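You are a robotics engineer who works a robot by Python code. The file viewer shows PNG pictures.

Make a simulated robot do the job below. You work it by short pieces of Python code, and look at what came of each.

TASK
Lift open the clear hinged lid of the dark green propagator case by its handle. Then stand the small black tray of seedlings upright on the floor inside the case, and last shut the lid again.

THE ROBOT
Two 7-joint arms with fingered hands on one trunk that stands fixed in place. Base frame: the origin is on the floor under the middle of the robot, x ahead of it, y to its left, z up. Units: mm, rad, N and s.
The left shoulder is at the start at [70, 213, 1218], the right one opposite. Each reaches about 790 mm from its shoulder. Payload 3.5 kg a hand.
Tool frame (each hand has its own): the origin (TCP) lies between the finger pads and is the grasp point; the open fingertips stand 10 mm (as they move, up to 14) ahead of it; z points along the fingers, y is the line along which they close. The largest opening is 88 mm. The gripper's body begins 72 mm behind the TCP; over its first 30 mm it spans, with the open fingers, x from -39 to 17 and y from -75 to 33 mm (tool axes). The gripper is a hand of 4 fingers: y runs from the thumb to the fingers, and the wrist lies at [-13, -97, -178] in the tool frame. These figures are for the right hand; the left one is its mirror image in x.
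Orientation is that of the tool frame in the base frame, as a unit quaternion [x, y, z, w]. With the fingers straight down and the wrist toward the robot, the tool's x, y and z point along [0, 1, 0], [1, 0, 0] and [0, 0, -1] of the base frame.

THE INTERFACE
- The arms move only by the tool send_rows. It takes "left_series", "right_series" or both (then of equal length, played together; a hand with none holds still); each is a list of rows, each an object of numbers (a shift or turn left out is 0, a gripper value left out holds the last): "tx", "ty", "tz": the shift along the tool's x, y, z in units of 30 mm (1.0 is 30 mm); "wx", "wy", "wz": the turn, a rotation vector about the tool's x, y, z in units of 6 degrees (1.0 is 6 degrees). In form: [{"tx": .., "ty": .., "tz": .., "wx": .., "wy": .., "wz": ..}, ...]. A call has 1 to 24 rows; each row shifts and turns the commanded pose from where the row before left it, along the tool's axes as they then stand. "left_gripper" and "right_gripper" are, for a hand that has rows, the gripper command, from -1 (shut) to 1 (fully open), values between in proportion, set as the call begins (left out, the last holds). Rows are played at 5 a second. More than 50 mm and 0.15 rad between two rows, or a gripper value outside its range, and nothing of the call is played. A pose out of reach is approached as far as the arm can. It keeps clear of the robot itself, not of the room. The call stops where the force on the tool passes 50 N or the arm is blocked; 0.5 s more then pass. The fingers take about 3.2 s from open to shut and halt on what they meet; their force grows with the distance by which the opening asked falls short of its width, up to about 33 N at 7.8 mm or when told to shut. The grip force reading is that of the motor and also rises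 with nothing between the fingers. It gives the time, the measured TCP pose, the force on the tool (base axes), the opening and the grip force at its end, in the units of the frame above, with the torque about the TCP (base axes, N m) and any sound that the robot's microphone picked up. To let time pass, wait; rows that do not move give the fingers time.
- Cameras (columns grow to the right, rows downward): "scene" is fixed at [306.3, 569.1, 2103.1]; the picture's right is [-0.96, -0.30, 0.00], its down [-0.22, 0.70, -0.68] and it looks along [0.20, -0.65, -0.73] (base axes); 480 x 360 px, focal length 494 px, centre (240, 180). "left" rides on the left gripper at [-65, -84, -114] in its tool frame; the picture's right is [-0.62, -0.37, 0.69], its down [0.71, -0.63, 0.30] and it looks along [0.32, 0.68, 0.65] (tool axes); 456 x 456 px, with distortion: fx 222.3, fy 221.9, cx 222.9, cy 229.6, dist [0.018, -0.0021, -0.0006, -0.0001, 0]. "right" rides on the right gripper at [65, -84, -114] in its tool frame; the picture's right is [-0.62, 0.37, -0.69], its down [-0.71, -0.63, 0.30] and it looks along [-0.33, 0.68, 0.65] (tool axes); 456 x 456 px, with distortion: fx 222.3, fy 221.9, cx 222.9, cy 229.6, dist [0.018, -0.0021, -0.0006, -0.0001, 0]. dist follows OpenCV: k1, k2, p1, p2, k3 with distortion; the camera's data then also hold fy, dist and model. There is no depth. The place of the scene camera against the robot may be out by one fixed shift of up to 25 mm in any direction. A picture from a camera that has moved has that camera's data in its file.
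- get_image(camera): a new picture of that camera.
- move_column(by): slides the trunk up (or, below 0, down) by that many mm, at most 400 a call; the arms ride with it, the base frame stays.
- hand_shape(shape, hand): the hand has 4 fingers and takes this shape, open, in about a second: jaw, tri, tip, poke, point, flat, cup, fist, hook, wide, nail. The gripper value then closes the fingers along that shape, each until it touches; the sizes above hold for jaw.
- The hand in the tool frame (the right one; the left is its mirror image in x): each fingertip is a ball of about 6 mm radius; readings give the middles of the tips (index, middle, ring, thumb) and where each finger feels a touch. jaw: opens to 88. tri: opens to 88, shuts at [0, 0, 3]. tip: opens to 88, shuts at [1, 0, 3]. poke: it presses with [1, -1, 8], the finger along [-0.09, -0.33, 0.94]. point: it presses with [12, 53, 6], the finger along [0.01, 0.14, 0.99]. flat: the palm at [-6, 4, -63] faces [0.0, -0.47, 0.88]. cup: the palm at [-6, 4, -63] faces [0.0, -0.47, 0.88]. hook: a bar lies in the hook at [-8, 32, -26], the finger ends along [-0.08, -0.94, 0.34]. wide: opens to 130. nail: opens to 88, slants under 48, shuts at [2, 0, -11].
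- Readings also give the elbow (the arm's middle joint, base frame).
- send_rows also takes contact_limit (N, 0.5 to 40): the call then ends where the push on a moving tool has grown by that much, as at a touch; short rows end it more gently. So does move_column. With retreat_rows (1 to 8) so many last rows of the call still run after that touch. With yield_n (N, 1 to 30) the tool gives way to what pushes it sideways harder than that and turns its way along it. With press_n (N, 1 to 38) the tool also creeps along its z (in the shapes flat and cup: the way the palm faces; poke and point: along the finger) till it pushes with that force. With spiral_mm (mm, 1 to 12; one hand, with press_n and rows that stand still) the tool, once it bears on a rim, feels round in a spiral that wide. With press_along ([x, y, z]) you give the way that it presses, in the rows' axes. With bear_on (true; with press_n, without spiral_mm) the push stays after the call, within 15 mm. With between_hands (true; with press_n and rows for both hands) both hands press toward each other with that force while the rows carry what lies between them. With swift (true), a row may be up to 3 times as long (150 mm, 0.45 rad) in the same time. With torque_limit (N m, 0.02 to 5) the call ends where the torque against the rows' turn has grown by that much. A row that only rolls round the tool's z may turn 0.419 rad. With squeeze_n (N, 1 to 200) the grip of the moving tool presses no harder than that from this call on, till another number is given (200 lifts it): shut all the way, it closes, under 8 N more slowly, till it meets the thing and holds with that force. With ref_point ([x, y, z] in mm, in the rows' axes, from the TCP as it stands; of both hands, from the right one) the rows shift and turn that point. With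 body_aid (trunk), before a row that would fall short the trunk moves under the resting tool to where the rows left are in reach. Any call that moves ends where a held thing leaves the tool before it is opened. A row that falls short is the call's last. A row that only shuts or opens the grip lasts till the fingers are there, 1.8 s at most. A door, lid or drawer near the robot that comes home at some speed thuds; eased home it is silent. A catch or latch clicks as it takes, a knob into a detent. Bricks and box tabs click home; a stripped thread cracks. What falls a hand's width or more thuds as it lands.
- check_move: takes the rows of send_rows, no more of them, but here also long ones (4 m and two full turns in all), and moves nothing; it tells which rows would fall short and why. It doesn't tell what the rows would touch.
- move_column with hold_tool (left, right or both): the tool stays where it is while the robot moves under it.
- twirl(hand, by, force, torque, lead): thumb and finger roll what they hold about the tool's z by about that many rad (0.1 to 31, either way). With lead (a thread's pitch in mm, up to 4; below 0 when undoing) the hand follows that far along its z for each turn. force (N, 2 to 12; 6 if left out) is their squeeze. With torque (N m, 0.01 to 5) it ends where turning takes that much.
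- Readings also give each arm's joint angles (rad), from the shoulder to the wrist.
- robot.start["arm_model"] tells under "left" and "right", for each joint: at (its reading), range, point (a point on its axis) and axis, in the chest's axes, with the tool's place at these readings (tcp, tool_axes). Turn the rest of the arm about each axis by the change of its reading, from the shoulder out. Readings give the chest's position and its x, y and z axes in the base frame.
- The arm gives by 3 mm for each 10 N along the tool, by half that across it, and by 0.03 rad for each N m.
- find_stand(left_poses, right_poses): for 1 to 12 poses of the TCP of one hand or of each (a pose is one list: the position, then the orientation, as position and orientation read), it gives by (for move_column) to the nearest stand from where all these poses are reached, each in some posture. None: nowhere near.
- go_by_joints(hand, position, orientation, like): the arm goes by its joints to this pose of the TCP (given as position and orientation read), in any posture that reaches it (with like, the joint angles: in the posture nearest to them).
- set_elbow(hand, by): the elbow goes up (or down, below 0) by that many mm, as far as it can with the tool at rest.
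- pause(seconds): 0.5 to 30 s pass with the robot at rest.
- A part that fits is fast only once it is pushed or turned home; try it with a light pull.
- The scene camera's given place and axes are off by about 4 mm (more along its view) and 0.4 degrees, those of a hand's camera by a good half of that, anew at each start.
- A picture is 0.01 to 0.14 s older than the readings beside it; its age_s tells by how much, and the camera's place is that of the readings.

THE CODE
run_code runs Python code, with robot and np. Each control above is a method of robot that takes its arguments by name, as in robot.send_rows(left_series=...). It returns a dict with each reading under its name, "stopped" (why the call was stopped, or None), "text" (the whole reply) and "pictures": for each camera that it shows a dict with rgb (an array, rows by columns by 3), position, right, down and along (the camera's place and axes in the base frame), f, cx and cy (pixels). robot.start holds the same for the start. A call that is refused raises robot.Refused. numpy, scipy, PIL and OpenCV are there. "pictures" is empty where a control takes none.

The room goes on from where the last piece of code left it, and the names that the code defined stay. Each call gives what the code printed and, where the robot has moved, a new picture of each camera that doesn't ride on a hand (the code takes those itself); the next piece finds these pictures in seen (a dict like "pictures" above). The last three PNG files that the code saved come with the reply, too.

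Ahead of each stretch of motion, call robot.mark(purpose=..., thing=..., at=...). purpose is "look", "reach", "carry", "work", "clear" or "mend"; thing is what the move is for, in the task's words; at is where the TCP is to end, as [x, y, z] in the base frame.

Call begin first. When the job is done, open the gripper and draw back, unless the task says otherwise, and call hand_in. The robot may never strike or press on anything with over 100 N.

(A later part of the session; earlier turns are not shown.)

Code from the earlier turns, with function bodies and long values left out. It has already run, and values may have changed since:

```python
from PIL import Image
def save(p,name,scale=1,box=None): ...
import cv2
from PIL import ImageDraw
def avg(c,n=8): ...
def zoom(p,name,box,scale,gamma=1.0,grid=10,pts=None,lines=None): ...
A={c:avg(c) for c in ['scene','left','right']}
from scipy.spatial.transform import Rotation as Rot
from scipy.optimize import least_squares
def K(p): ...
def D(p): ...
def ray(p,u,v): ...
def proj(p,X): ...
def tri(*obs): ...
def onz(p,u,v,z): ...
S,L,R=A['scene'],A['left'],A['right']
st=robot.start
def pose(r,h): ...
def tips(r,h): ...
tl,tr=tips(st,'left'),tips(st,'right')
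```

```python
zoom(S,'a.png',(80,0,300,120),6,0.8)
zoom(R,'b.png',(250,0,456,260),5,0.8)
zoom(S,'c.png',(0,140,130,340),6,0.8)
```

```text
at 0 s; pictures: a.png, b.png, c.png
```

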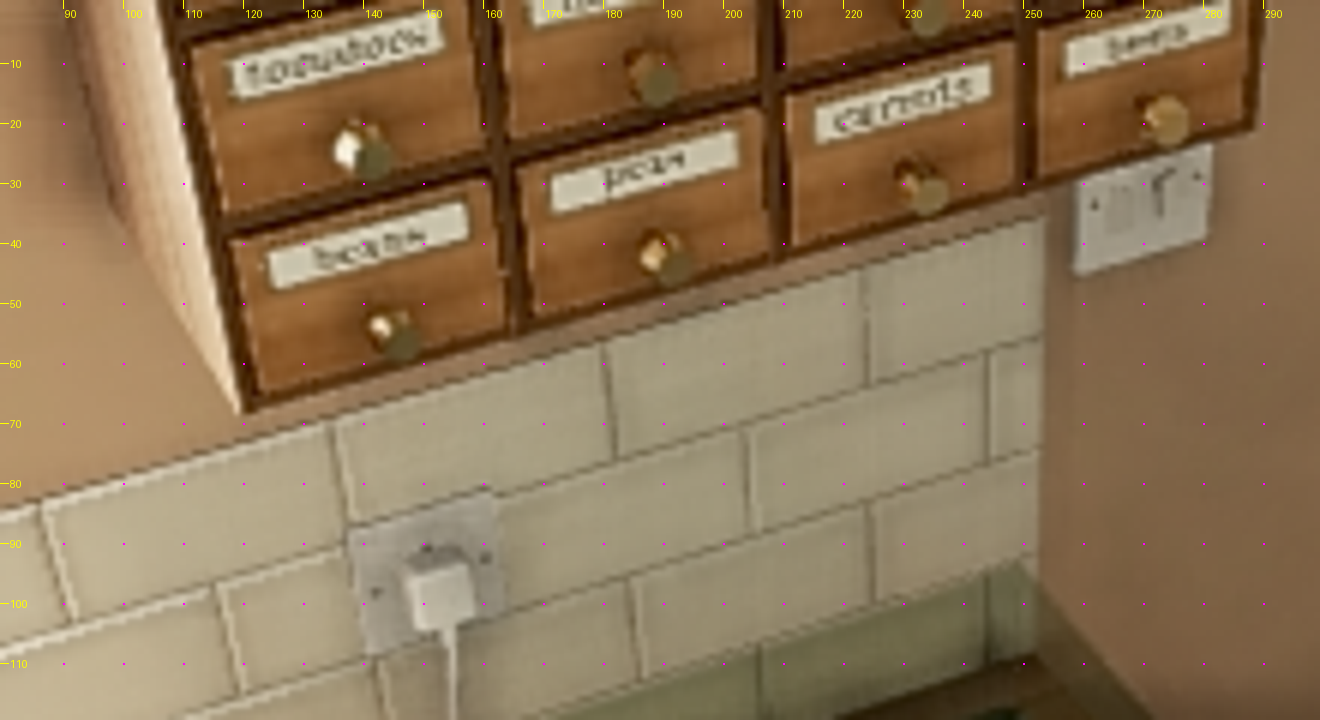

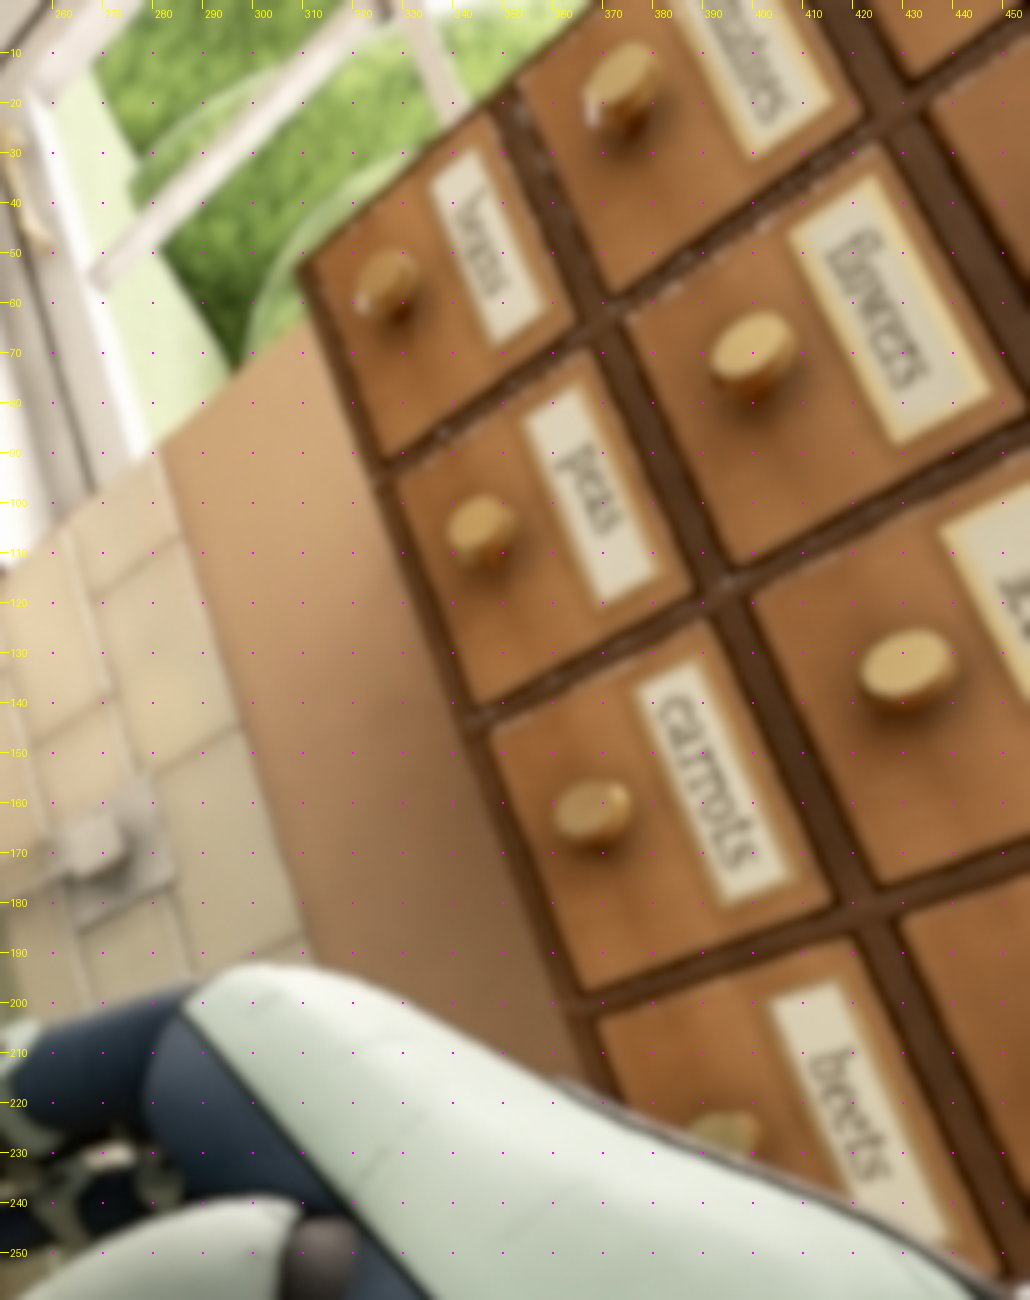

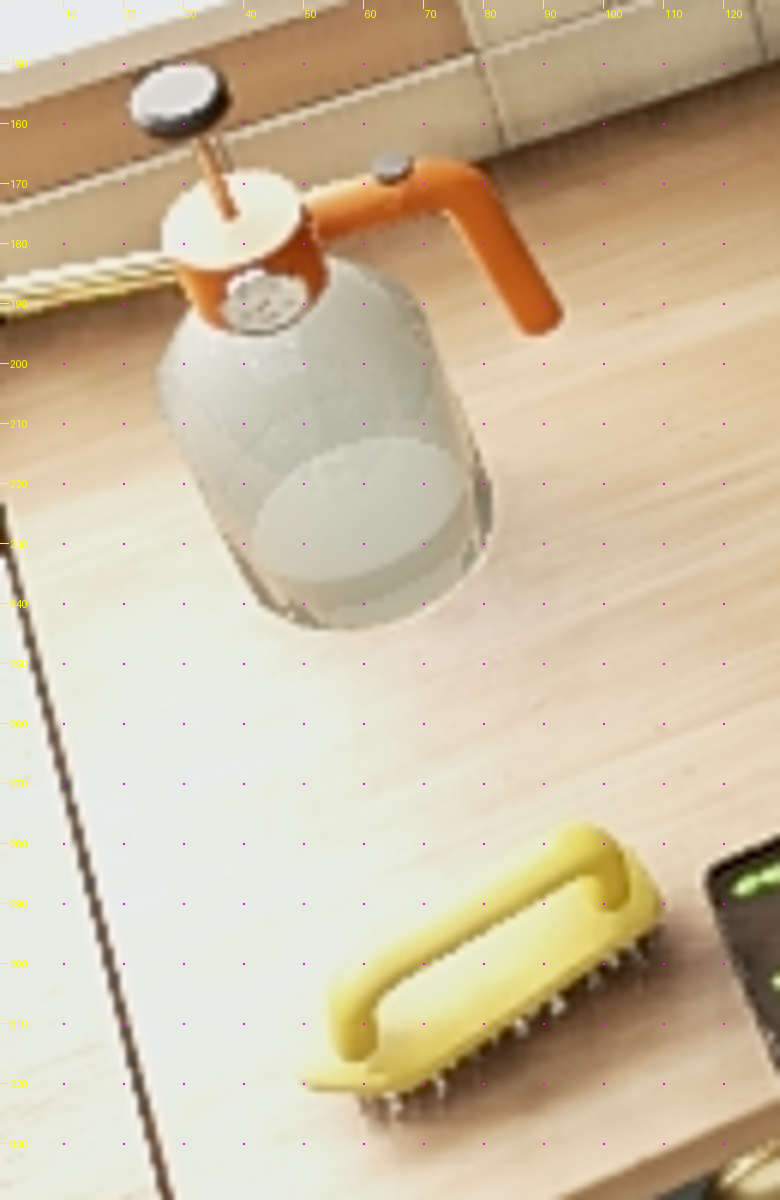

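```python
obs={
'cFLb':dict(S=(176.5,236.5),L=(335,177),R=(127,134)),
'cFLt':dict(S=(174.5,226),L=(327,167),R=(135,122.5)),
'bFLt':dict(S=(167.5,213),L=(328,148),R=(151.5,130)),
'lFLt':dict(S=(165,188.5),L=(309.5,121),R=(173,104)),
'lBLt':dict(S=(132.5,132.5),L=(318.5,28.5),R=(240,139.5)),
'bBLt':dict(S=(136,155.5),L=(334,62),R=(220,158)),
'hLroot':dict(S=(214.9,183.3),L=(409,104.5),R=(168.5,168.5)),
's1':dict(S=(169.2,267.5),L=(295.7,217.7),R=(81,77.8)),
's2':dict(S=(155.2,273.6),L=(281.7,219),R=(80.5,64.8)),
's3':dict(S=(140.8,279.8),L=(268.5,220.4),R=(80,52)),
's4':dict(S=(126.2,286),L=(256.6,221.6),R=(79.5,39.5)),
's5':dict(S=(176.5,282),L=(294,236.7),R=(54.8,65.5)),
's6':dict(S=(162.2,288.4),L=(279.5,237.3),R=(54.7,51.5)),
's7':dict(S=(147.7,294.7),L=(266.2,237.7),R=(54.5,38)),
's8':dict(S=(132.9,301.4),L=(254.3,238.1),R=(54.4,25.5)),
'k1':dict(S=(146,56.5),R=(326.5,55.5)),
'k2':dict(S=(191.8,43.7),R=(345.3,104.5)),
'k3':dict(S=(234.3,32),R=(367.5,161)),
'k5':dict(S=(141.5,26),R=(374,14.7)),
'k6':dict(S=(189.3,13.7),R=(399.7,68.5)),
'cabBL':dict(S=(119.8,68.5),R=(308,52.5)),
'cr1':dict(S=(224.7,227.8),L=(408.3,176.7)),
'cr2':dict(S=(213.7,229.7),L=(388.7,176.3)),
'cr3':dict(S=(224.3,224),L=(411,170.3)),
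'ctrFR':dict(S=(349.5,222.5),R=(30,333)),
}
ctrl=[('S',tl[3],(283,211.0)),('S',tr[3],(378.2,112.2)),('S',tr[0],(337.5,106.2)),('S',tl[2],(231.5,207.3)),
('L',tl[1],(205,232.2)),('L',tl[2],(193,242.2)),('L',tl[0],(214.5,220.3)),('R',tr[1],(238.7,234.5)),('R',tr[2],(251,244.3)),('R',tr[0],(228.7,222.7))]
cams={'S':S,'L':L,'R':R}
def adj(p,x):
    q=dict(p); Q=Rot.from_rotvec(x[3:6])
    q['position']=np.array(p['position'])+x[:3]
    for k in ['right','down','along']: q[k]=Q.apply(p[k])
    return q
names=list(obs)
X0=np.array([tri(*[(cams[c],*uv) for c,uv in obs[n].items()])[0] for n in names])
def res(x):
    cs={c:adj(cams[c],x[6*i:6*i+6]) for i,c in enumerate('SLR')}
    X=x[18:].reshape(-1,3); r=[]
    for n,Xn in zip(names,X):
        for c,uv in obs[n].items(): r+=list((proj(cs[c],Xn)[0]-uv)/(0.3 if n[0]=='s' else 0.6))
    for c,Xn,uv in ctrl: r+=list((proj(cs[c],Xn)[0]-uv)/1.0)
    r+=list(x[0:3]/12)+list(x[3:6]/0.006)+list(x[6:9]/2.5)+list(x[9:12]/0.004)+list(x[12:15]/2.5)+list(x[15:18]/0.004)
    I={n:Xn for n,Xn in zip(names,X)}
    zs=np.array([I[k][2] for k in ['cFLb','cr1','cr2','cr3','ctrFR']]); r+=list((zs-zs.mean())/1.5)
    return np.array(r)
sol=least_squares(res,np.r_[np.zeros(18),X0.ravel()],x_scale=np.r_[([1]*3+[.001]*3)*3,np.ones(X0.size)],loss='soft_l1')
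x=sol.x; print(np.sqrt(np.mean(sol.fun**2)))
for i in range(3): print(x[6*i:6*i+3],np.degrees(x[6*i+3:6*i+6]))
S2,L2,R2=[adj(cams[c],x[6*i:6*i+6]) for i,c in enumerate('SLR')]
XS=x[:6].copy(); XL=x[6:12].copy(); XR=x[12:18].copy()
PT={n:Xn for n,Xn in zip(names,x[18:].reshape(-1,3))}
for n in names: print(n,PT[n])
zc=np.mean([PT[k][2] for k in ['cFLb','cr1','cr2','cr3','ctrFR']]); print(zc)
zl=(PT['lFLt'][2]+PT['lBLt'][2])/2; zb=PT['bFLt'][2]
for n,a in dict(lBR=(S2,249.5,93,zl),lFR=(S2,290.5,139,zl),bBR=(S2,248.5,117,zb),cFRb=(R2,139.5,279,zc),cFRt=(R2,149,276,zb),bFR=(R2,168,274,zb),hRroot=(R2,174,204.5,PT['hLroot'][2]),edge=(S2,50,359,zc),wall=(S2,120,152.5,zc),wall2=(S2,252,108.5,zc)).items():
    PT[n]=onz(*a); print(n,PT[n])
```

```text
0.3480667219819584
[ 5.11  2.37 -0.9 ] [ 0.13 -0.1   0.04]
[-0.63  1.25  0.75] [-0.04  0.29  0.03]
[ 0.98 -0.45 -1.72] [ 0.16 -0.27 -0.07]
cFLb [ 751.84 -203.11  912.34]
cFLt [ 751.73 -202.71  965.85]
bFLt [ 788.51 -239.39  966.44]
lFLt [ 783.58 -239.18 1078.19]
lBLt [ 971.02 -424.86 1079.09]
bBLt [ 983.87 -433.76  965.88]
hLroot [ 675.89 -349.55 1019.4 ]
s1 [711.44 -67.66 966.35]
s2 [739.74 -39.5  966.21]
s3 [768.35 -10.73 966.45]
s4 [796.59  17.82 967.17]
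s5 [676.19 -32.65 965.67]
s6 [704.49  -4.03 965.92]
s7 [732.6   24.41 966.72]
s8 [761.09  52.79 966.11]
k1 [ 860.22 -389.66 1395.1 ]
k2 [ 769.89 -477.17 1395.34]
k3 [ 681.28 -564.66 1395.31]
k5 [ 858.18 -388.22 1480.74]
k6 [ 769.49 -476.1  1480.4 ]
cabBL [ 926.15 -361.82 1362.79]
cr1 [ 625.07 -278.43  911.48]
cr2 [ 654.59 -262.09  911.47]
cr3 [ 631.25 -291.23  911.64]
ctrFR [ 269.53 -408.02  911.71]
911.7270384428697
lBR [ 680.89 -720.72 1078.64]
lFR [ 496.66 -538.67 1078.64]
bBR [ 685.58 -728.77  966.44]
cFRb [ 458.06 -496.86  911.73]
cFRt [ 454.15 -495.65  966.44]
bFR [ 488.81 -529.84  966.44]
hRroot [ 607.04 -420.75 1019.4 ]
edge [908.58 231.58 911.73]
wall [1074.35 -479.51  911.73]
wall2 [ 705.09 -842.83  911.73]
at 0 s; pictures: none, as the robot has not moved
```

```python
ea=np.array([1,-1,0])/2**.5; eb=np.array([1,1,0])/2**.5; ez=np.array([0,0,1.])
C=np.stack([ea,eb,ez],1)
toC=lambda X: np.array(X)@C
toB=lambda c: np.array(c,float)@C.T
for n in PT: print(n,toC(PT[n]))
print('shoulders',toC([70,213,1218]),toC([70,-213,1218]),'hands',toC(st['left_position']),toC(st['right_position']))
for n,o in dict(BRt=((S2,175,259),(L2,310.5,208),(R2,92.5,98)),FRt=((S2,190.7,289.7),(L2,307.5,251),(R2,35,72.5)),BLt=((S2,116.2,284.2),(L2,254.5,215.5),(R2,89.5,46)),FLt=((S2,131,318),(L2,251,250.5),(R2,36.5,16.5)),FRb=((S2,191.5,297.5),(L2,313,253.7),(R2,34,84))).items():
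    X,e=tri(*o); print(n,toC(X),e)
print(toC(onz(S2,132.5,324,zc)),toC(onz(R2,87,106,zc)),toC(onz(L2,316,214,zc)))
def box(a0,a1,b0,b1,z0,z1):
    Ls=[]
    for z in (z0,z1): Ls.append([[a0,b0,z],[a1,b0,z],[a1,b1,z],[a0,b1,z],[a0,b0,z]])
    for a in (a0,a1):
        for b in (b0,b1): Ls.append([[a,b,z0],[a,b,z1]])
    return Ls
def pl(p,Ls): return [list(proj(p,toB(l))) for l in Ls]
for n,uv,z in [('brushR',(109.5,291),zc+25),('brushL',(50,319),zc+25),('brushF',(85,308),zc+20),('brushH',(99,279),zc+65),('spray',(60,228),zc)]: print(n,toC(onz(S2,*uv,z)))
print('sprayhandle',toC(tri((S2,89.5,192),(L2,262,120),(R2,193,90))[0]))
print('knob',toC(onz(R2,133,253,zc+27)))
```

```text
cFLb [675.25 388.02 912.34]
cFLt [674.89 388.22 965.85]
bFLt [726.84 388.29 966.44]
lFLt [ 723.2   384.95 1078.19]
lBLt [ 987.04  386.2  1079.09]
bBLt [1002.41  388.98  965.88]
hLroot [ 725.1   230.76 1019.4 ]
s1 [550.9  455.22 966.35]
s2 [551.01 495.14 966.21]
s3 [550.89 535.72 966.45]
s4 [550.68 575.88 967.17]
s5 [501.23 455.05 965.67]
s6 [501.   495.31 965.92]
s7 [500.77 535.29 966.72]
s8 [500.84 575.5  966.11]
k1 [ 883.8   332.74 1395.1 ]
k2 [ 881.81  206.98 1395.34]
k3 [ 881.01   82.46 1395.31]
k5 [ 881.34  332.31 1480.74]
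k6 [ 880.76  207.46 1480.4 ]
cabBL [ 910.73  399.04 1362.79]
cr1 [638.87 245.11 911.48]
cr2 [648.2  277.54 911.47]
cr3 [652.29 240.43 911.64]
ctrFR [479.1  -97.93 911.71]
lBR [ 991.09  -28.16 1078.64]
lFR [ 732.09  -29.71 1078.64]
bBR [1000.1   -30.53  966.44]
cFRb [675.23 -27.44 911.73]
cFRt [671.61 -29.34 966.44]
bFR [720.29 -29.02 966.44]
hRroot [ 726.76  131.72 1019.4 ]
edge [478.71 806.21 911.73]
wall [1098.75  420.61  911.73]
wall2 [1094.54  -97.4   911.73]
shoulders [-101.12  200.11 1218.  ] [ 200.11 -101.12 1218.  ] hands [ 365.08  293.8  1336.4 ] [ 528.07  -75.09 1326.8 ]
BRt [579.63 427.85 949.1 ] [array([0.1, 0.2]), array([0., 0.]), array([ 0.4, -0.1])]
FRt [470.59 427.69 949.18] [array([0.5, 0.4]), array([-0.5, -0.3]), array([0.4, 0.3])]
BLt [577.7  597.51 951.81] [array([-0.1,  0.2]), array([ 0.5, -0.1]), array([ 0. , -0.6])]
FLt [469.64 594.95 948.61] [array([-0.2, -0.1]), array([ 0.2, -0.1]), array([-0.5, -0.2])]
FRb [471.34 429.96 913.17] [array([-0.2, -0.4]), array([-0.4,  0.1]), array([-0.5,  0.4])]
[471.96 595.82 911.73] [576.59 432.12 911.73] [577.78 429.76 911.73]
brushR [576.54 618.94 936.73]
brushL [569.52 777.91 936.73]
brushF [561.3  690.67 931.73]
brushH [597.57 632.54 976.73]
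spray [869.64 684.88 911.73]
sprayhandle [ 863.91  571.13 1020.55]
knob [652.17  30.79 938.73]
at 0 s; pictures: none, as the robot has not moved
```

```python
M=box(725,990,-29,388,912,966)+box(725,990,-29,388,966,1079)
zoom(S2,'a.png',(120,110,190,200),12,0.7,pts=list(proj(S2,toB([[990,388,966],[990,388,1079],[990,388,912],[1002,388,966]]))))
zoom(S2,'b.png',(220,80,300,165),12,0.6,pts=list(proj(S2,toB([[990,-29,966],[990,-29,1079],[985,-24,917],[1002,-29,966]]))))
zoom(L2,'c.png',(300,10,380,90),12,0.5,pts=list(proj(L2,toB([[990,388,966],[990,388,1079],[985,383,917],[1002,388,966]]))))
print('plug',toC(tri((S2,153,99),(R2,267,168))[0]))
print('floor corner',[toC(onz(S2,246.7,128.3,z)) for z in (912,916,920,925,930)])
print('tile corner',toC(tri((S2,61,91),(R2,281,90),(L2,247,0))[0]),toC(tri((S2,61,91),(R2,281,90))[0]))
```

```text
plug [1069.02  282.69 1110.5 ]
floor corner [array([1004.32,  -26.04,  912.  ]), array([1000.32,  -23.85,  916.  ]), array([996.33, -21.67, 920.  ]), array([991.34, -18.94, 925.  ]), array([986.35, -16.2 , 930.  ])]
tile corner [1103.35  542.31 1206.86] [1099.63  542.47 1217.96]
at 0 s; pictures: a.png, b.png, c.png
```

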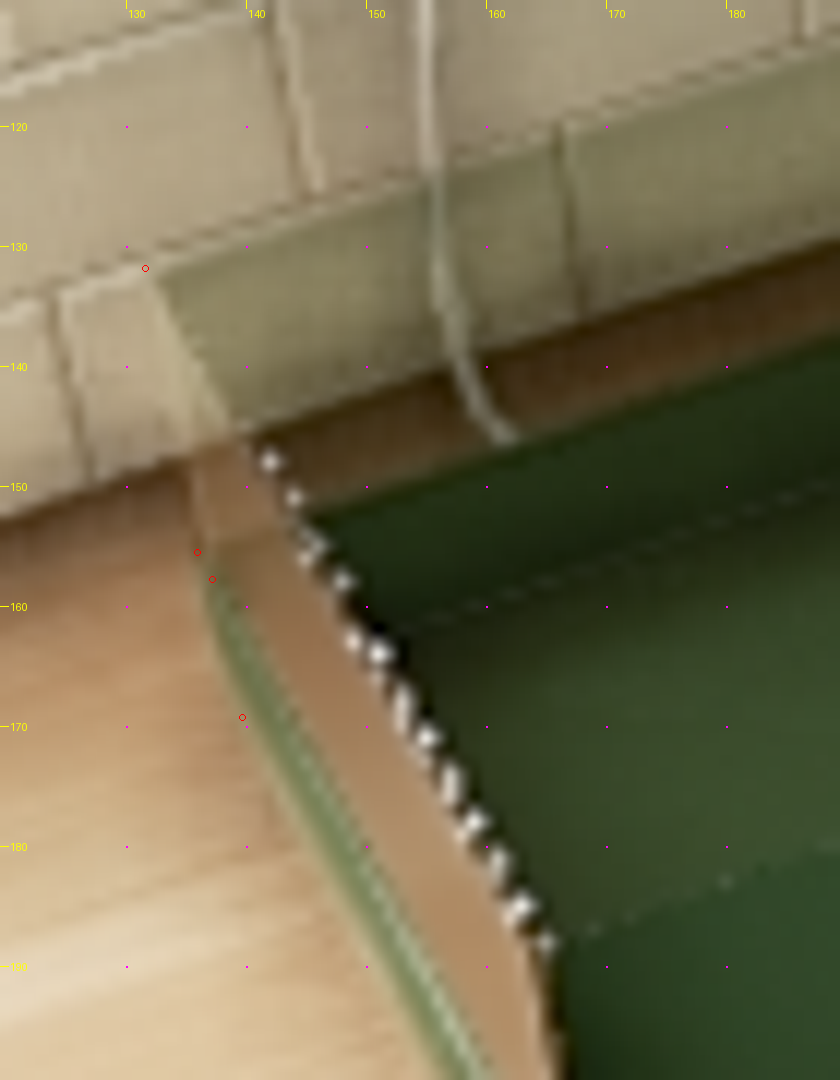

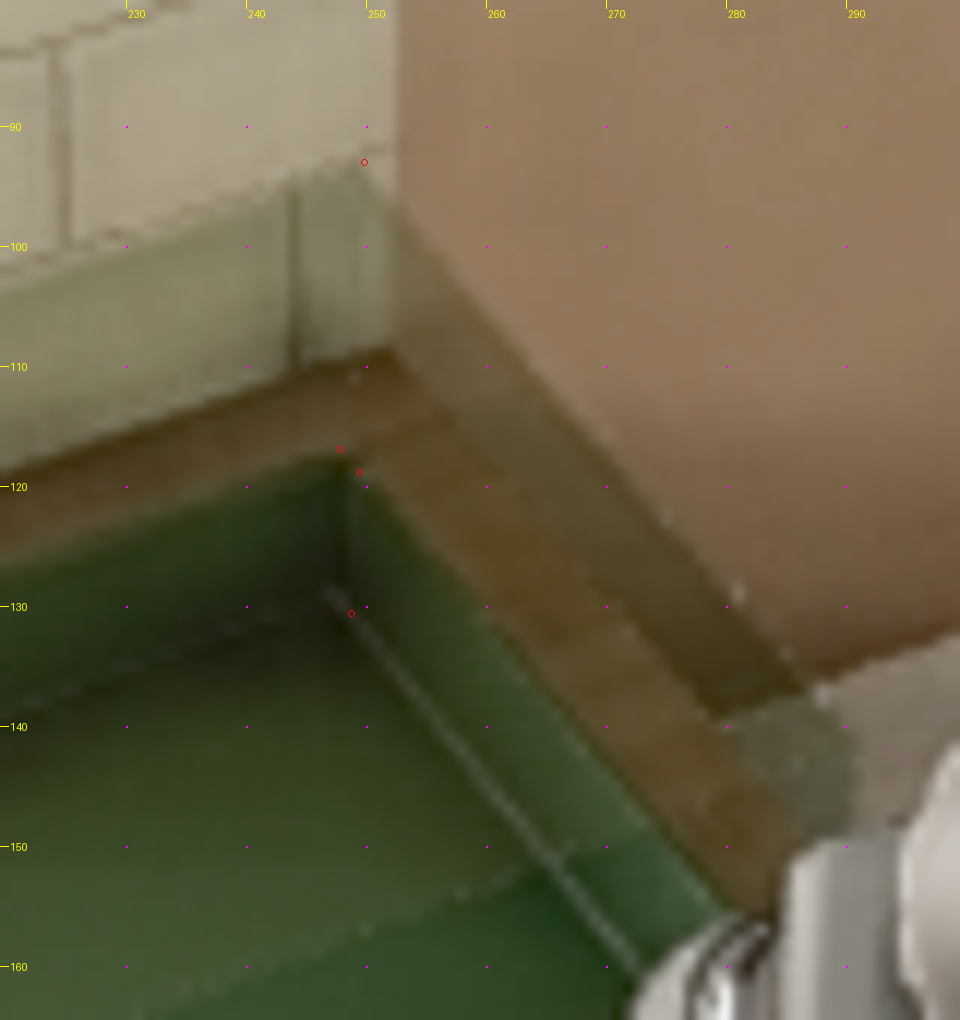

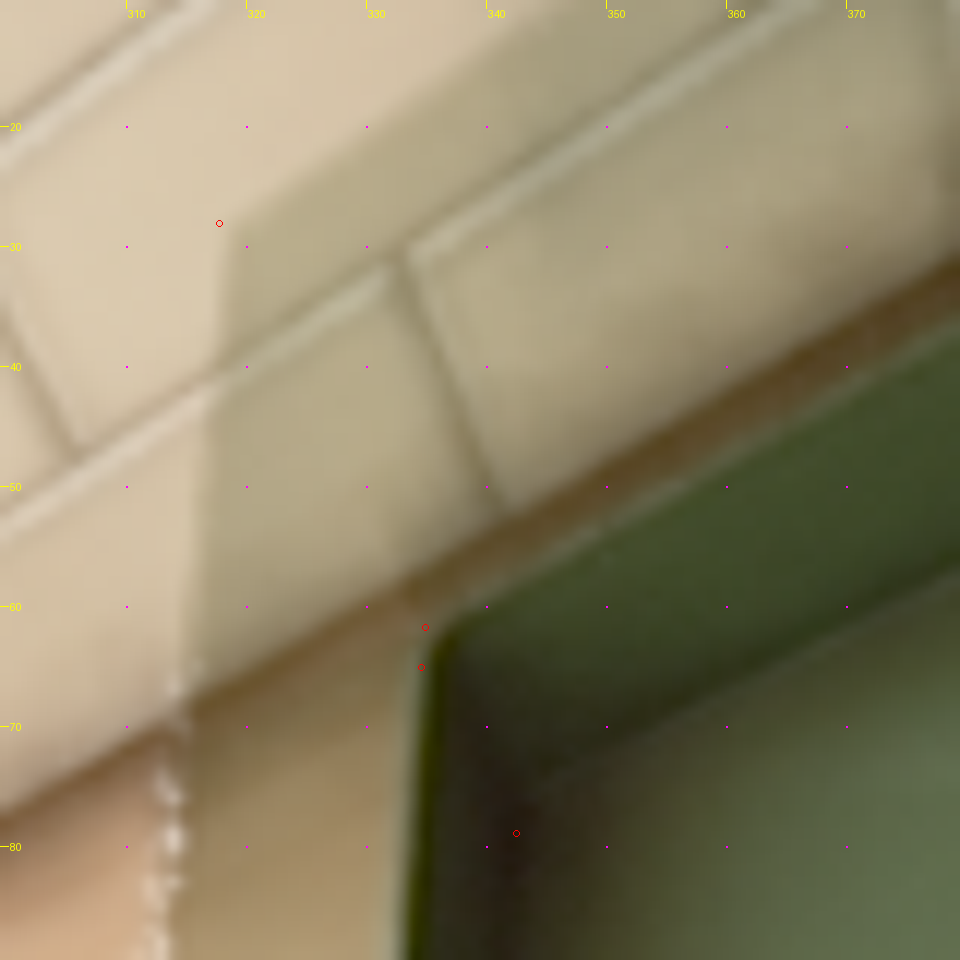

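```python
AM=st['arm_model']
def rotm(ax,t):
    ax=np.array(ax)/np.linalg.norm(ax); Kx=np.array([[0,-ax[2],ax[1]],[ax[2],0,-ax[0]],[-ax[1],ax[0],0]])
    return np.eye(3)+np.sin(t)*Kx+(1-np.cos(t))*Kx@Kx
CH=np.array(st['chest position']); CA=np.array(st['chest axes']).T
def fk(q,h='right',dz=0):
    m=AM[h]; Rm=np.eye(3); t=np.zeros(3); pts=[]
    for i in range(7):
        p=np.array(m['point'][i]); pts.append(Rm@p+t)
        Ri=rotm(m['axis'][i],q[i]-m['at'][i]); t=t+Rm@(p-Ri@p); Rm=Rm@Ri
    o=CH+[0,0,dz]
    return CA@(Rm@np.array(m['tcp'])+t)+o, CA@Rm@np.array(m['tool_axes']).T, np.array(pts)@CA.T+o
print(fk(st['right_joint angles'])[:2])
RG=np.array(AM['right']['range'])
def ik(p,Q,q0,dz=0,w=0.0,h='right'):
    def f(q):
        P_,R_,_=fk(q,h,dz)
        return np.r_[P_-p,200*Rot.from_matrix(R_@Q.as_matrix().T).as_rotvec(),w*(q-q0)]
    s=least_squares(f,np.clip(q0,RG[:,0]+.031,RG[:,1]-.031),bounds=(RG[:,0]+.03,RG[:,1]-.03),max_nfev=60)
    return s.x,np.linalg.norm(s.fun[:6])
def ori(phi,tilt=0,yaw=0):
    # phi: tool z below horizontal (deg) toward +a; tilt: about tool y, fingers lean toward +b; yaw about vertical
    f=np.radians(phi); z=np.array([np.cos(f),0,-np.sin(f)]); y=np.array([np.sin(f),0,np.cos(f)]); x=np.cross(y,z)
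    return Rot.from_euler('z',yaw,degrees=True)*Rot.from_matrix(C@np.stack([x,y,z],1))*Rot.from_euler('y',tilt,degrees=True)
HG=np.array([990,966.])
def handle(th,b=185,h0=(695,1019.5)):
    t=np.radians(th); d=np.array(h0)-HG
    return np.array([HG[0]+d[0]*np.cos(t)+d[1]*np.sin(t),b,HG[1]-d[0]*np.sin(t)+d[1]*np.cos(t)])
rng=np.random.default_rng(0)
import time
t0=time.time()
for name,c,Q in [('h0',handle(0),ori(55)),('h60',handle(60),ori(10)),('tray',[526,508,932],ori(90,22)),('put',[820,180,938],ori(90,22))]:
    for dz in (-80,):
        out=[]
        for k in range(14):
            q,e=ik(toB(c),Q,rng.uniform(RG[:,0],RG[:,1]),dz)
            out.append((e,q))
        print(name,dz,'min err',min(o[0] for o in out))
        for e,q in sorted(out,key=lambda o:o[1][2]):
            if e<1: print('   ',q,toC(fk(q,dz=dz)[2][3]))
print(time.time()-t0)
```

```text
(array([ 318.89, -424.57, 1330.05]), array([[-0.,  1.,  0.],
       [ 1.,  0., -0.],
       [-0.,  0., -1.]]))
h0 -80 min err 1.8562325478296197e-13
    [2.26 0.21 0.35 1.67 1.12 0.52 0.54] [ 408.67   31.59 1304.7 ]
    [2.11 0.48 0.77 1.61 1.39 0.76 0.35] [ 456.81  -13.41 1261.38]
    [ 1.32  0.76  1.57  1.61 -1.42  1.71 -2.81] [ 490.27  -70.02 1083.  ]
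    [ 1.28  0.79  1.66  1.65 -1.22  1.68 -2.67] [ 489.84  -81.23 1076.21]
    [ 1.27  0.8   1.66  1.65 -1.22  1.68 -2.67] [ 489.82  -81.63 1075.98]
    [ 1.12  0.86  1.96  1.75 -0.52  1.64 -2.17] [ 485.62 -109.43 1057.44]
    [ 1.1   0.87  2.    1.76 -0.45  1.64 -2.12] [ 485.04 -110.95 1055.64]
    [ 1.07  0.87  2.08  1.77 -0.27  1.63 -2.  ] [ 483.67 -113.43 1051.46]
h60 -80 min err 1.5699883105139312e-13
    [ 1.75  0.02 -0.9   0.54  0.71  0.14  0.88] [ 428.96   85.13 1175.37]
    [1.97 0.24 0.07 0.61 0.61 0.74 0.  ] [ 444.2    46.16 1223.95]
    [ 2.    0.34  0.28  0.68  0.47  0.88 -0.28] [ 453.09   24.52 1232.41]
    [ 2.    0.46  0.51  0.74  0.23  0.98 -0.65] [ 465.65   -2.67 1230.22]
    [ 1.93  0.56  0.75  0.76 -0.08  1.   -1.08] [ 477.96  -23.4  1211.59]
    [ 1.79  0.61  1.05  0.71 -0.37  0.93 -1.51] [ 485.4   -28.2  1180.93]
    [ 1.67  0.61  1.32  0.65 -0.53  0.83 -1.79] [ 485.99  -21.46 1157.89]
    [ 1.51  0.53  1.79  0.56 -0.69  0.58 -2.2 ] [ 479.18    0.86 1129.3 ]
    [ 1.5   0.52  1.83  0.55 -0.7   0.56 -2.23] [ 478.35    2.93 1127.66]
tray -80 min err 2.4927651803109486e-13
    [ 1.57 -0.37 -1.    0.07 -0.59 -0.81  2.15] [ 342.07  159.15 1122.57]
    [ 1.52 -0.3   2.17  0.08  0.6   0.9  -0.99] [ 316.73  171.93 1142.1 ]
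    [ 1.49 -0.26  2.18  0.19  0.62  0.95 -0.96] [ 329.09  166.28 1133.37]
    [ 1.49 -0.26  2.18  0.2   0.62  0.95 -0.96] [ 329.28  166.18 1133.21]
    [ 1.35 -0.17  2.35  0.48  0.45  1.17 -1.17] [ 351.54  150.68 1096.54]
    [ 1.3  -0.17  2.4   0.54  0.33  1.22 -1.31] [ 351.87  147.93 1083.7 ]
put -80 min err 1.3239771454401024e-13
    [ 1.25  0.16 -2.53  0.68 -0.67  0.97  2.75] [ 445.48   51.96 1071.29]
    [ 1.26  0.16 -2.5   0.67 -0.69  0.95  2.71] [ 445.74   53.16 1075.01]
    [ 1.34  0.15 -2.35  0.6  -0.79  0.83  2.53] [ 447.9    56.56 1094.23]
    [ 1.93  0.37 -0.24  0.83 -0.15 -0.34  0.63] [ 467.97    6.57 1210.74]
    [ 1.94  0.39 -0.18  0.83 -0.1  -0.34  0.57] [ 469.34    2.66 1211.39]
    [ 1.95  0.42 -0.08  0.84 -0.01 -0.34  0.47] [ 471.64   -3.59 1211.53]
    [ 1.94  0.49  0.12  0.83  0.16 -0.34  0.28] [ 476.52  -15.79 1208.39]
    [ 1.93  0.51  0.22  0.82  0.24 -0.33  0.19] [ 478.66  -20.69 1205.63]
    [ 1.8   0.64  0.82  0.7   0.62 -0.19 -0.31] [ 488.08  -37.98 1178.38]
    [ 1.74  0.66  1.04  0.65  0.72 -0.11 -0.47] [ 489.52  -39.1  1168.07]
1.6525814533233643
at 0 s; pictures: none, as the robot has not moved
```

```python
def ik3(p,Q,j3,q0,dz):
    idx=[0,1,3,4,5,6]
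    def f(v):
        q=np.insert(v,2,j3); P_,R_,_=fk(q,'right',dz)
        return np.r_[P_-p,200*Rot.from_matrix(R_@Q.as_matrix().T).as_rotvec()]
    s=least_squares(f,np.clip(q0,RG[:,0]+.021,RG[:,1]-.021)[idx],bounds=(RG[idx,0]+.02,RG[idx,1]-.02),max_nfev=25)
    return np.insert(s.x,2,j3),np.linalg.norm(s.fun)
def scan(c,Q,dz,j3s=np.arange(-1.5,2.51,0.5),n=4):
    for j3 in j3s:
        found=[]
        for k in range(n):
            q0=rng.uniform(RG[:,0],RG[:,1]); q0[0]=1.8;q0[1]=.2;q0[3]=.9
            q,e=ik3(toB(c),Q,j3,q0,dz)
            if e<1 and not any(np.abs(q-f).max()<.1 for f in found): found.append(q); print('   ',q,toC(fk(q,dz=dz)[2][3]))
t0=time.time()
for name,c,Q,dz in [('h0',handle(0),ori(55),-60),('h60',handle(60),ori(10),-60),('tray',[526,508,932],ori(90,22),-60),('tray',[526,508,932],ori(90,22),-130)]:
    print(name,dz); scan(c,Q,dz)
print(time.time()-t0)
def rows_from(p0,Q0,way):
    rows=[]
    for p,Q in way:
        d=Q0.inv().apply(np.array(p)-p0)/30; w=np.degrees((Q0.inv()*Q).as_rotvec())/6
        rows.append(dict(tx=float(d[0]),ty=float(d[1]),tz=float(d[2]),wx=float(w[0]),wy=float(w[1]),wz=float(w[2]))); p0,Q0=np.array(p),Q
    return rows
p0,Q0=pose(st,'right')
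way=[(toB([640,185,1090]),ori(55)),(toB(handle(0)),ori(55)),(toB(handle(30)),ori(30)),(toB(handle(60)),ori(10)),(toB([780,220,1240]),ori(20)),(toB([526,490,1000]),ori(90,22)),(toB([526,508,932]),ori(90,22)),(toB([526,490,1010]),ori(90,22)),(toB([820,180,1010]),ori(90,22)),(toB([820,180,938]),ori(90,22))]
print(robot.check_move(right_series=rows_from(p0,Q0,way))['text'])
print(robot.find_stand(right_poses=[list(map(float,np.r_[p,Q.as_quat()])) for p,Q in way])['text'])
```

```text
h0 -60
    [ 2.25 -0.09  0.    1.71  0.85  0.36  0.79] [ 356.27   92.45 1322.2 ]
    [2.17 0.32 0.5  1.64 1.23 0.64 0.5 ] [ 433.56   19.17 1298.97]
    [ 1.07  0.88  2.    1.76 -0.32  1.61 -1.97] [ 483.39 -116.   1070.98]
    [ 1.04  0.66  2.5   1.59  1.45  1.68 -0.69] [ 476.39  -61.86 1057.41]
h60 -60
    [ 1.57 -0.05 -1.5   0.67  0.53 -0.12  1.45] [ 419.87   98.91 1158.04]
    [ 1.69  0.01 -1.    0.56  0.72  0.09  1.  ] [ 428.15   88.41 1179.79]
    [ 1.8   0.09 -0.5   0.52  0.76  0.38  0.58] [ 434.46   77.11 1200.43]
    [1.92 0.21 0.   0.6  0.66 0.73 0.11] [ 443.63   53.84 1230.77]
    [ 1.97  0.46  0.5   0.76  0.22  1.01 -0.63] [ 468.01   -2.26 1242.48]
    [ 1.77  0.62  1.    0.73 -0.38  0.96 -1.46] [ 486.22  -28.46 1195.37]
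    [ 1.56  0.58  1.5   0.61 -0.65  0.74 -1.96] [ 483.99  -12.96 1153.82]
    [ 1.42  0.48  2.    0.53 -0.76  0.45 -2.35] [ 473.73   11.57 1131.3 ]
    [ 1.34  0.38  2.5   0.54 -0.74  0.17 -2.74] [ 463.67   30.29 1119.38]
tray -60
    [ 1.52 -0.37 -1.    0.07 -0.54 -0.8   2.12] [ 340.62  158.88 1130.78]
    [ 1.2  -0.24  2.5   0.55 -0.16  1.21 -1.79] [ 332.38  151.83 1078.03]
tray -130
    [ 1.34 -0.18  2.5   0.6   0.26  1.33 -1.44] [ 352.7   150.09 1047.15]
3.7276787757873535
right hand would fall short: row 1, 2, 7, 8 (row 1: the arm would meet the robot's body; short by 277.0 mm and 0.733 rad; another posture of the arm reaches the last pose; with body_aid the robot looks for a place from which the rows are in reach)
right fingertips at the last pose, as now bent (base frame): [[745.0, -483.0, 940.0], [737.0, -492.0, 934.0], [727.0, -502.0, 932.0], [672.0, -416.0, 939.0]]
by: None
at 0 s; pictures: scene
```

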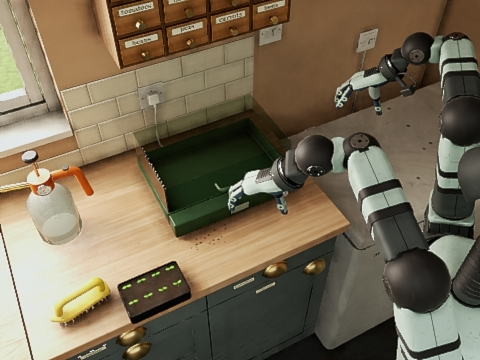

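```python
def fs(poses):
    r=robot.find_stand(right_poses=[list(map(float,np.r_[toB(c),Q.as_quat()])) for c,Q in poses]); return r.get('by',r['text'])
t0=time.time()
for tilt,yaw,b in [(22,0,508),(25,0,505),(28,0,505),(32,0,505),(20,8,505),(25,6,505),(25,0,495),(20,0,490)]:
    Q=ori(90,tilt,yaw); c=[525,b,932]
    w=toB(c)+Q.apply([-13,-97,-178])
    print(tilt,yaw,b,np.linalg.norm(w[:2]-[70,-213]).round(),w[2].round(),fs([(c,Q)]),time.time()-t0)
print(fs([(handle(0),ori(55))]),fs([(handle(60),ori(10))]),fs([(handle(65),ori(5))]),fs([(handle(70),ori(0))]))
```

```text
22 0 508 577.0 1092.0 None 0.1784505844116211
25 0 505 567.0 1088.0 None 0.35785937309265137
28 0 505 560.0 1083.0 -100.0 0.5401244163513184
32 0 505 550.0 1076.0 -100.0 0.7358195781707764
20 8 505 573.0 1095.0 None 0.9231033325195312
25 6 505 562.0 1088.0 None 1.0993165969848633
25 0 495 558.0 1088.0 -100.0 1.255732536315918
20 0 490 566.0 1095.0 None 1.407315731048584
0.0 None None None
at 0 s; pictures: scene
```

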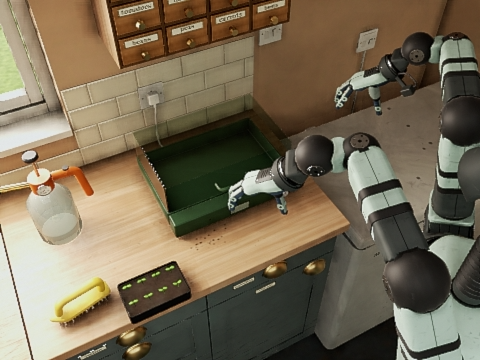

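```python
pL,QL=pose(st,'left')
for tgt,yaw in [([430,180,1336],0),([400,250,1336],0),([430,200,1336],20),([350,380,1336],0)]:
    print(tgt,robot.check_move(left_series=rows_from(pL,QL,[(np.array(tgt,float),Rot.from_euler('z',yaw,degrees=True)*QL)]))['text'][:200])
    q,e=ik(np.array(tgt)-[0,0,100],Rot.from_euler('z',yaw,degrees=True)*QL,np.array(st['left_joint angles']),-100,0.5,'left')
    P_,_,pts=fk(q,'left',-100); print(q,e,proj(S2,np.vstack([pts[3:],P_])).round().tolist())
print('tray'); 
for j3 in (-1,-.75,-.5,-.25,0,.25):
    print(ik3(toB([525,505,932]),ori(90,25),j3,np.array([1.6,-.2,j3,.4,0,-.9,1.4]),-100))
Qh=ori(55,6); ph=toB(handle(0,178)); ppre=ph+Qh.apply([0,-15,-85])
print(toC(ppre))
q0=np.array(st['right_joint angles'])
for j3 in (-.25,0,.25,.5):
    q,e=ik3(ppre,Qh,j3,np.array([2.25,0,j3,1.7,.9,.4,.7]),-100); print(q,e,toC(fk(q,dz=-100)[2][3]))
q1,e=ik3(ppre,Qh,.25,np.array([2.25,0,j3,1.7,.9,.4,.7]),-100)
for s in np.linspace(0,1,9):
    P_,R_,pts=fk(q0+(q1-q0)*s,dz=-100); print(toC(P_),toC(pts[3]),toC(pts[4]),toC(pts[5]))
```

```text
[430, 180, 1336] every row is in reach
left fingertips at the last pose, as now bent (base frame): [[478.0, 177.0, 1334.0], [479.0, 191.0, 1333.0], [478.0, 205.0, 1336.0], [379.0, 182.0, 1335.0]]
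[ 2.94  0.55  1.03  1.75  1.35 -0.57 -0.47] 0.0021084864682393927 [[419.0, 464.0], [347.0, 301.0], [301.0, 308.0], [278.0, 316.0], [242.0, 335.0]]
[400, 250, 1336] left hand would fall short: row 1 (row 1: joint 1, 5 at its end (1 is at the shoulder); short by 40.0 mm and 0.0 rad; another posture of the arm reaches the last pose; with body_aid the robot looks fo
[ 2.94  0.78  1.06  1.8   1.44 -0.52 -0.64] 26.78628816548583 [[415.0, 522.0], [344.0, 350.0], [296.0, 359.0], [273.0, 362.0], [238.0, 371.0]]
[430, 200, 1336] left hand would fall short: row 1 (row 1: joint 1, 5 at its end (1 is at the shoulder); short by 7.0 mm and 0.017 rad; the last pose is in reach with the trunk moved by 50.0 mm; with body_aid the robo
[ 2.94  0.44  0.95  1.7   1.44 -0.55 -0.25] 12.364138388633094 [[419.0, 438.0], [338.0, 286.0], [295.0, 301.0], [272.0, 315.0], [235.0, 344.0]]
[350, 380, 1336] left hand would fall short: row 1 (row 1: joint 1, 5 at its end (1 is at the shoulder); short by 193.0 mm and 0.0 rad; another posture of the arm reaches the last pose; with body_aid the robot looks f
[ 2.94  0.28 -0.17  1.01  1.44 -1.53 -1.74] 81.84100582050601 [[411.0, 421.0], [262.0, 403.0], [251.0, 471.0], [237.0, 471.0], [230.0, 470.0]]
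tray
(array([ 1.6 , -0.36, -1.  ,  0.05, -0.65, -0.8 ,  2.21]), np.float64(7.386488728669812))
(array([ 1.58, -0.36, -0.75,  0.05, -0.38, -0.93,  1.87]), np.float64(14.219365591920138))
(array([ 1.55, -0.38, -0.5 ,  0.05,  0.02, -0.97,  1.44]), np.float64(17.970866039825754))
(array([ 1.55, -0.38, -0.25,  0.05,  0.3 , -0.92,  1.08]), np.float64(21.630095549873403))
(array([ 1.88, -0.38,  0.  ,  0.7 ,  0.29, -0.53,  1.08]), np.float64(21.184348523516068))
(array([ 1.86, -0.38,  0.25,  0.65,  0.62, -0.43,  0.83]), np.float64(3.6240628198233824))
[ 634.23  169.12 1080.14]
[ 2.65 -0.38 -0.25  2.05  0.37  0.29  0.88] 10.02127968998039 [ 237.32   81.33 1350.8 ]
[ 2.67 -0.18  0.    2.04  0.7   0.31  0.83] 1.3248709614388893e-13 [ 273.54   48.08 1365.64]
[2.64 0.09 0.25 2.02 1.   0.4  0.71] 4.16789706402245e-13 [ 331.87    1.72 1365.25]
[2.56 0.33 0.5  1.99 1.28 0.5  0.61] 2.1522036361645856e-13 [ 384.34  -32.75 1342.61]
[ 525.71  -74.72 1230.05] [ 238.77  -59.91 1411.04] [ 412.96 -199.41 1422.06] [ 465.8  -152.18 1407.68]
[ 580.14  -32.29 1200.32] [ 255.35  -51.84 1407.14] [ 453.4  -154.36 1393.25] [ 508.94 -113.1  1372.2 ]
[ 622.6     6.17 1164.98] [ 270.56  -43.35 1402.24] [ 481.23 -105.27 1360.91] [ 538.14  -70.82 1332.56]
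[ 651.87   39.7  1128.14] [ 284.27  -34.71 1396.57] [ 495.73  -54.52 1327.2 ] [ 552.8   -27.66 1291.82]
[ 668.14   68.43 1094.87] [ 296.45  -26.2  1390.4 ] [ 497.     -4.43 1294.35] [ 553.43   14.23 1253.13]
[ 672.79   93.61 1070.24] [ 307.14  -18.08 1383.96] [ 485.9    42.8  1264.53] [ 541.5    52.98 1219.42]
[ 667.75  117.35 1058.26] [ 316.48  -10.58 1377.51] [ 463.97   85.21 1239.69] [ 519.22   87.17 1193.05]
[ 654.67  141.99 1061.36] [ 324.64   -3.92 1371.22] [ 433.34  121.14 1221.32] [ 489.21  115.76 1175.71]
[ 634.23  169.12 1080.14] [ 331.87    1.72 1365.25] [ 396.53  149.3  1210.44] [ 454.2   138.06 1168.27]
at 0 s; pictures: scene
```

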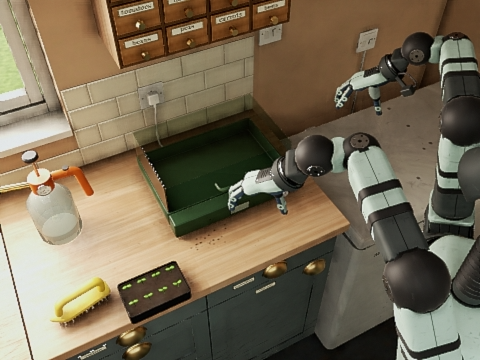

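```python
t0=time.time()
for tilt,b,dz in [(22,505,-100),(25,505,-100),(25,495,-100),(30,505,-100),(25,505,-60),(25,505,-140)]:
    print(tilt,b,dz)
    for j3,j5,j6,j7 in [(-1.5,-1,-.4,2.5),(-1.25,-.8,-.6,2.3),(.25,.6,-.4,.8),(.5,.9,-.3,.6),(.75,1.1,-.2,.4),(1,1.2,-.1,.2),(1.25,1.2,.1,0),(1.5,1.2,.3,-.2),(1.75,1.1,.6,-.4),(2,1,.8,-.6),(2.25,.8,1.1,-.9),(2.5,.3,1.3,-1.4)]:
        q,e=ik3(toB([525,b,932]),ori(90,tilt),j3,np.array([1.6,-.2,j3,.5,j5,j6,j7]),dz)
        if e<5: print('   ',q,round(e,1))
print(time.time()-t0)
```

```text
22 505 -100
    [ 1.62 -0.38 -1.25  0.07 -0.84 -0.65  2.44] 4.7
    [ 1.59 -0.31  2.    0.08  0.81  0.78 -0.74] 3.7
    [ 1.47 -0.19  2.25  0.36  0.69  1.07 -0.93] 0.0
    [ 1.23 -0.19  2.5   0.67 -0.03  1.33 -1.7 ] 0.0
25 505 -100
    [ 1.62 -0.37 -1.25  0.05 -0.82 -0.63  2.46] 1.5
    [ 1.86 -0.38  0.25  0.65  0.62 -0.43  0.83] 3.6
    [ 1.73 -0.38  0.5   0.37  0.87 -0.35  0.48] 1.0
    [ 1.68 -0.37  0.75  0.26  0.98 -0.18  0.25] 3.9
    [ 1.63 -0.32  1.5   0.13  0.99  0.39 -0.29] 4.9
    [ 1.61 -0.31  1.75  0.1   0.92  0.58 -0.49] 2.0
    [ 1.54 -0.2   2.    0.32  0.87  0.85 -0.62] 0.0
    [ 1.41 -0.12  2.25  0.53  0.72  1.1  -0.85] 0.0
    [ 1.18 -0.16  2.5   0.76 -0.06  1.32 -1.7 ] 0.0
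25 495 -100
    [ 1.63 -0.38 -1.5   0.05 -0.96 -0.44  2.66] 4.0
    [ 1.91 -0.38  0.25  0.75  0.61 -0.4   0.87] 0.0
    [ 1.84 -0.32  0.5   0.63  0.82 -0.29  0.61] 0.0
    [ 1.76 -0.3   0.75  0.48  0.96 -0.14  0.36] 0.0
    [ 1.7  -0.31  1.    0.32  1.04  0.02  0.12] 0.0
    [ 1.66 -0.32  1.25  0.2   1.06  0.2  -0.09] 0.0
    [ 1.64 -0.25  1.5   0.28  1.05  0.43 -0.21] 0.0
    [ 1.59 -0.18  1.75  0.37  1.02  0.66 -0.35] 0.0
    [ 1.51 -0.11  2.    0.48  0.96  0.9  -0.52] 0.0
    [ 1.39 -0.07  2.25  0.63  0.81  1.13 -0.77] 0.0
    [ 1.13 -0.13  2.5   0.86 -0.1   1.37 -1.74] 0.0
30 505 -100
    [ 1.92 -0.36  0.25  0.8   0.55 -0.31  0.96] 0.0
    [ 1.86 -0.3   0.5   0.72  0.74 -0.2   0.71] 0.0
    [ 1.8  -0.25  0.75  0.62  0.87 -0.06  0.48] 0.0
    [ 1.74 -0.21  1.    0.54  0.96  0.1   0.27] 0.0
    [ 1.68 -0.18  1.25  0.5   1.    0.28  0.08] 0.0
    [ 1.63 -0.14  1.5   0.49  1.    0.48 -0.09] 0.0
    [ 1.56 -0.1   1.75  0.53  0.97  0.69 -0.27] 0.0
    [ 1.47 -0.06  2.    0.61  0.89  0.91 -0.48] 0.0
    [ 1.33 -0.04  2.25  0.73  0.71  1.12 -0.79] 0.0
    [ 1.11 -0.12  2.5   0.89 -0.08  1.3  -1.67] 0.0
25 505 -60
    [ 1.54 -0.38 -1.5   0.05 -0.84 -0.45  2.63] 4.5
    [ 1.53 -0.37 -1.25  0.05 -0.72 -0.63  2.42] 2.2
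    [ 1.76 -0.38  0.25  0.6   0.63 -0.37  0.81] 4.2
    [ 1.64 -0.38  0.5   0.34  0.84 -0.28  0.48] 2.2
    [ 1.59 -0.37  0.75  0.24  0.93 -0.12  0.26] 4.7
    [ 1.54 -0.32  1.5   0.13  0.91  0.42 -0.31] 4.4
    [ 1.52 -0.3   1.75  0.11  0.83  0.6  -0.53] 1.2
    [ 1.44 -0.17  2.    0.38  0.77  0.88 -0.67] 0.0
    [ 1.3  -0.11  2.25  0.58  0.55  1.11 -0.98] 0.0
    [ 1.12 -0.2   2.5   0.7  -0.22  1.22 -1.82] 0.0
25 505 -140
    [ 1.7  -0.38 -1.25  0.08 -0.9  -0.61  2.48] 0.6
    [ 1.94 -0.38  0.25  0.67  0.62 -0.5   0.82] 3.6
    [ 1.81 -0.38  0.5   0.39  0.9  -0.41  0.47] 1.6
    [ 1.76 -0.37  0.75  0.27  1.02 -0.24  0.24] 5.0
    [ 1.69 -0.31  1.75  0.09  1.    0.56 -0.47] 4.7
    [ 1.67 -0.3   2.    0.07  0.88  0.75 -0.69] 0.2
    [ 1.53 -0.16  2.25  0.43  0.84  1.07 -0.79] 0.0
    [ 1.32 -0.13  2.5   0.72  0.4   1.35 -1.29] 0.0
1.5640714168548584
at 0 s; pictures: none, as the robot has not moved
```

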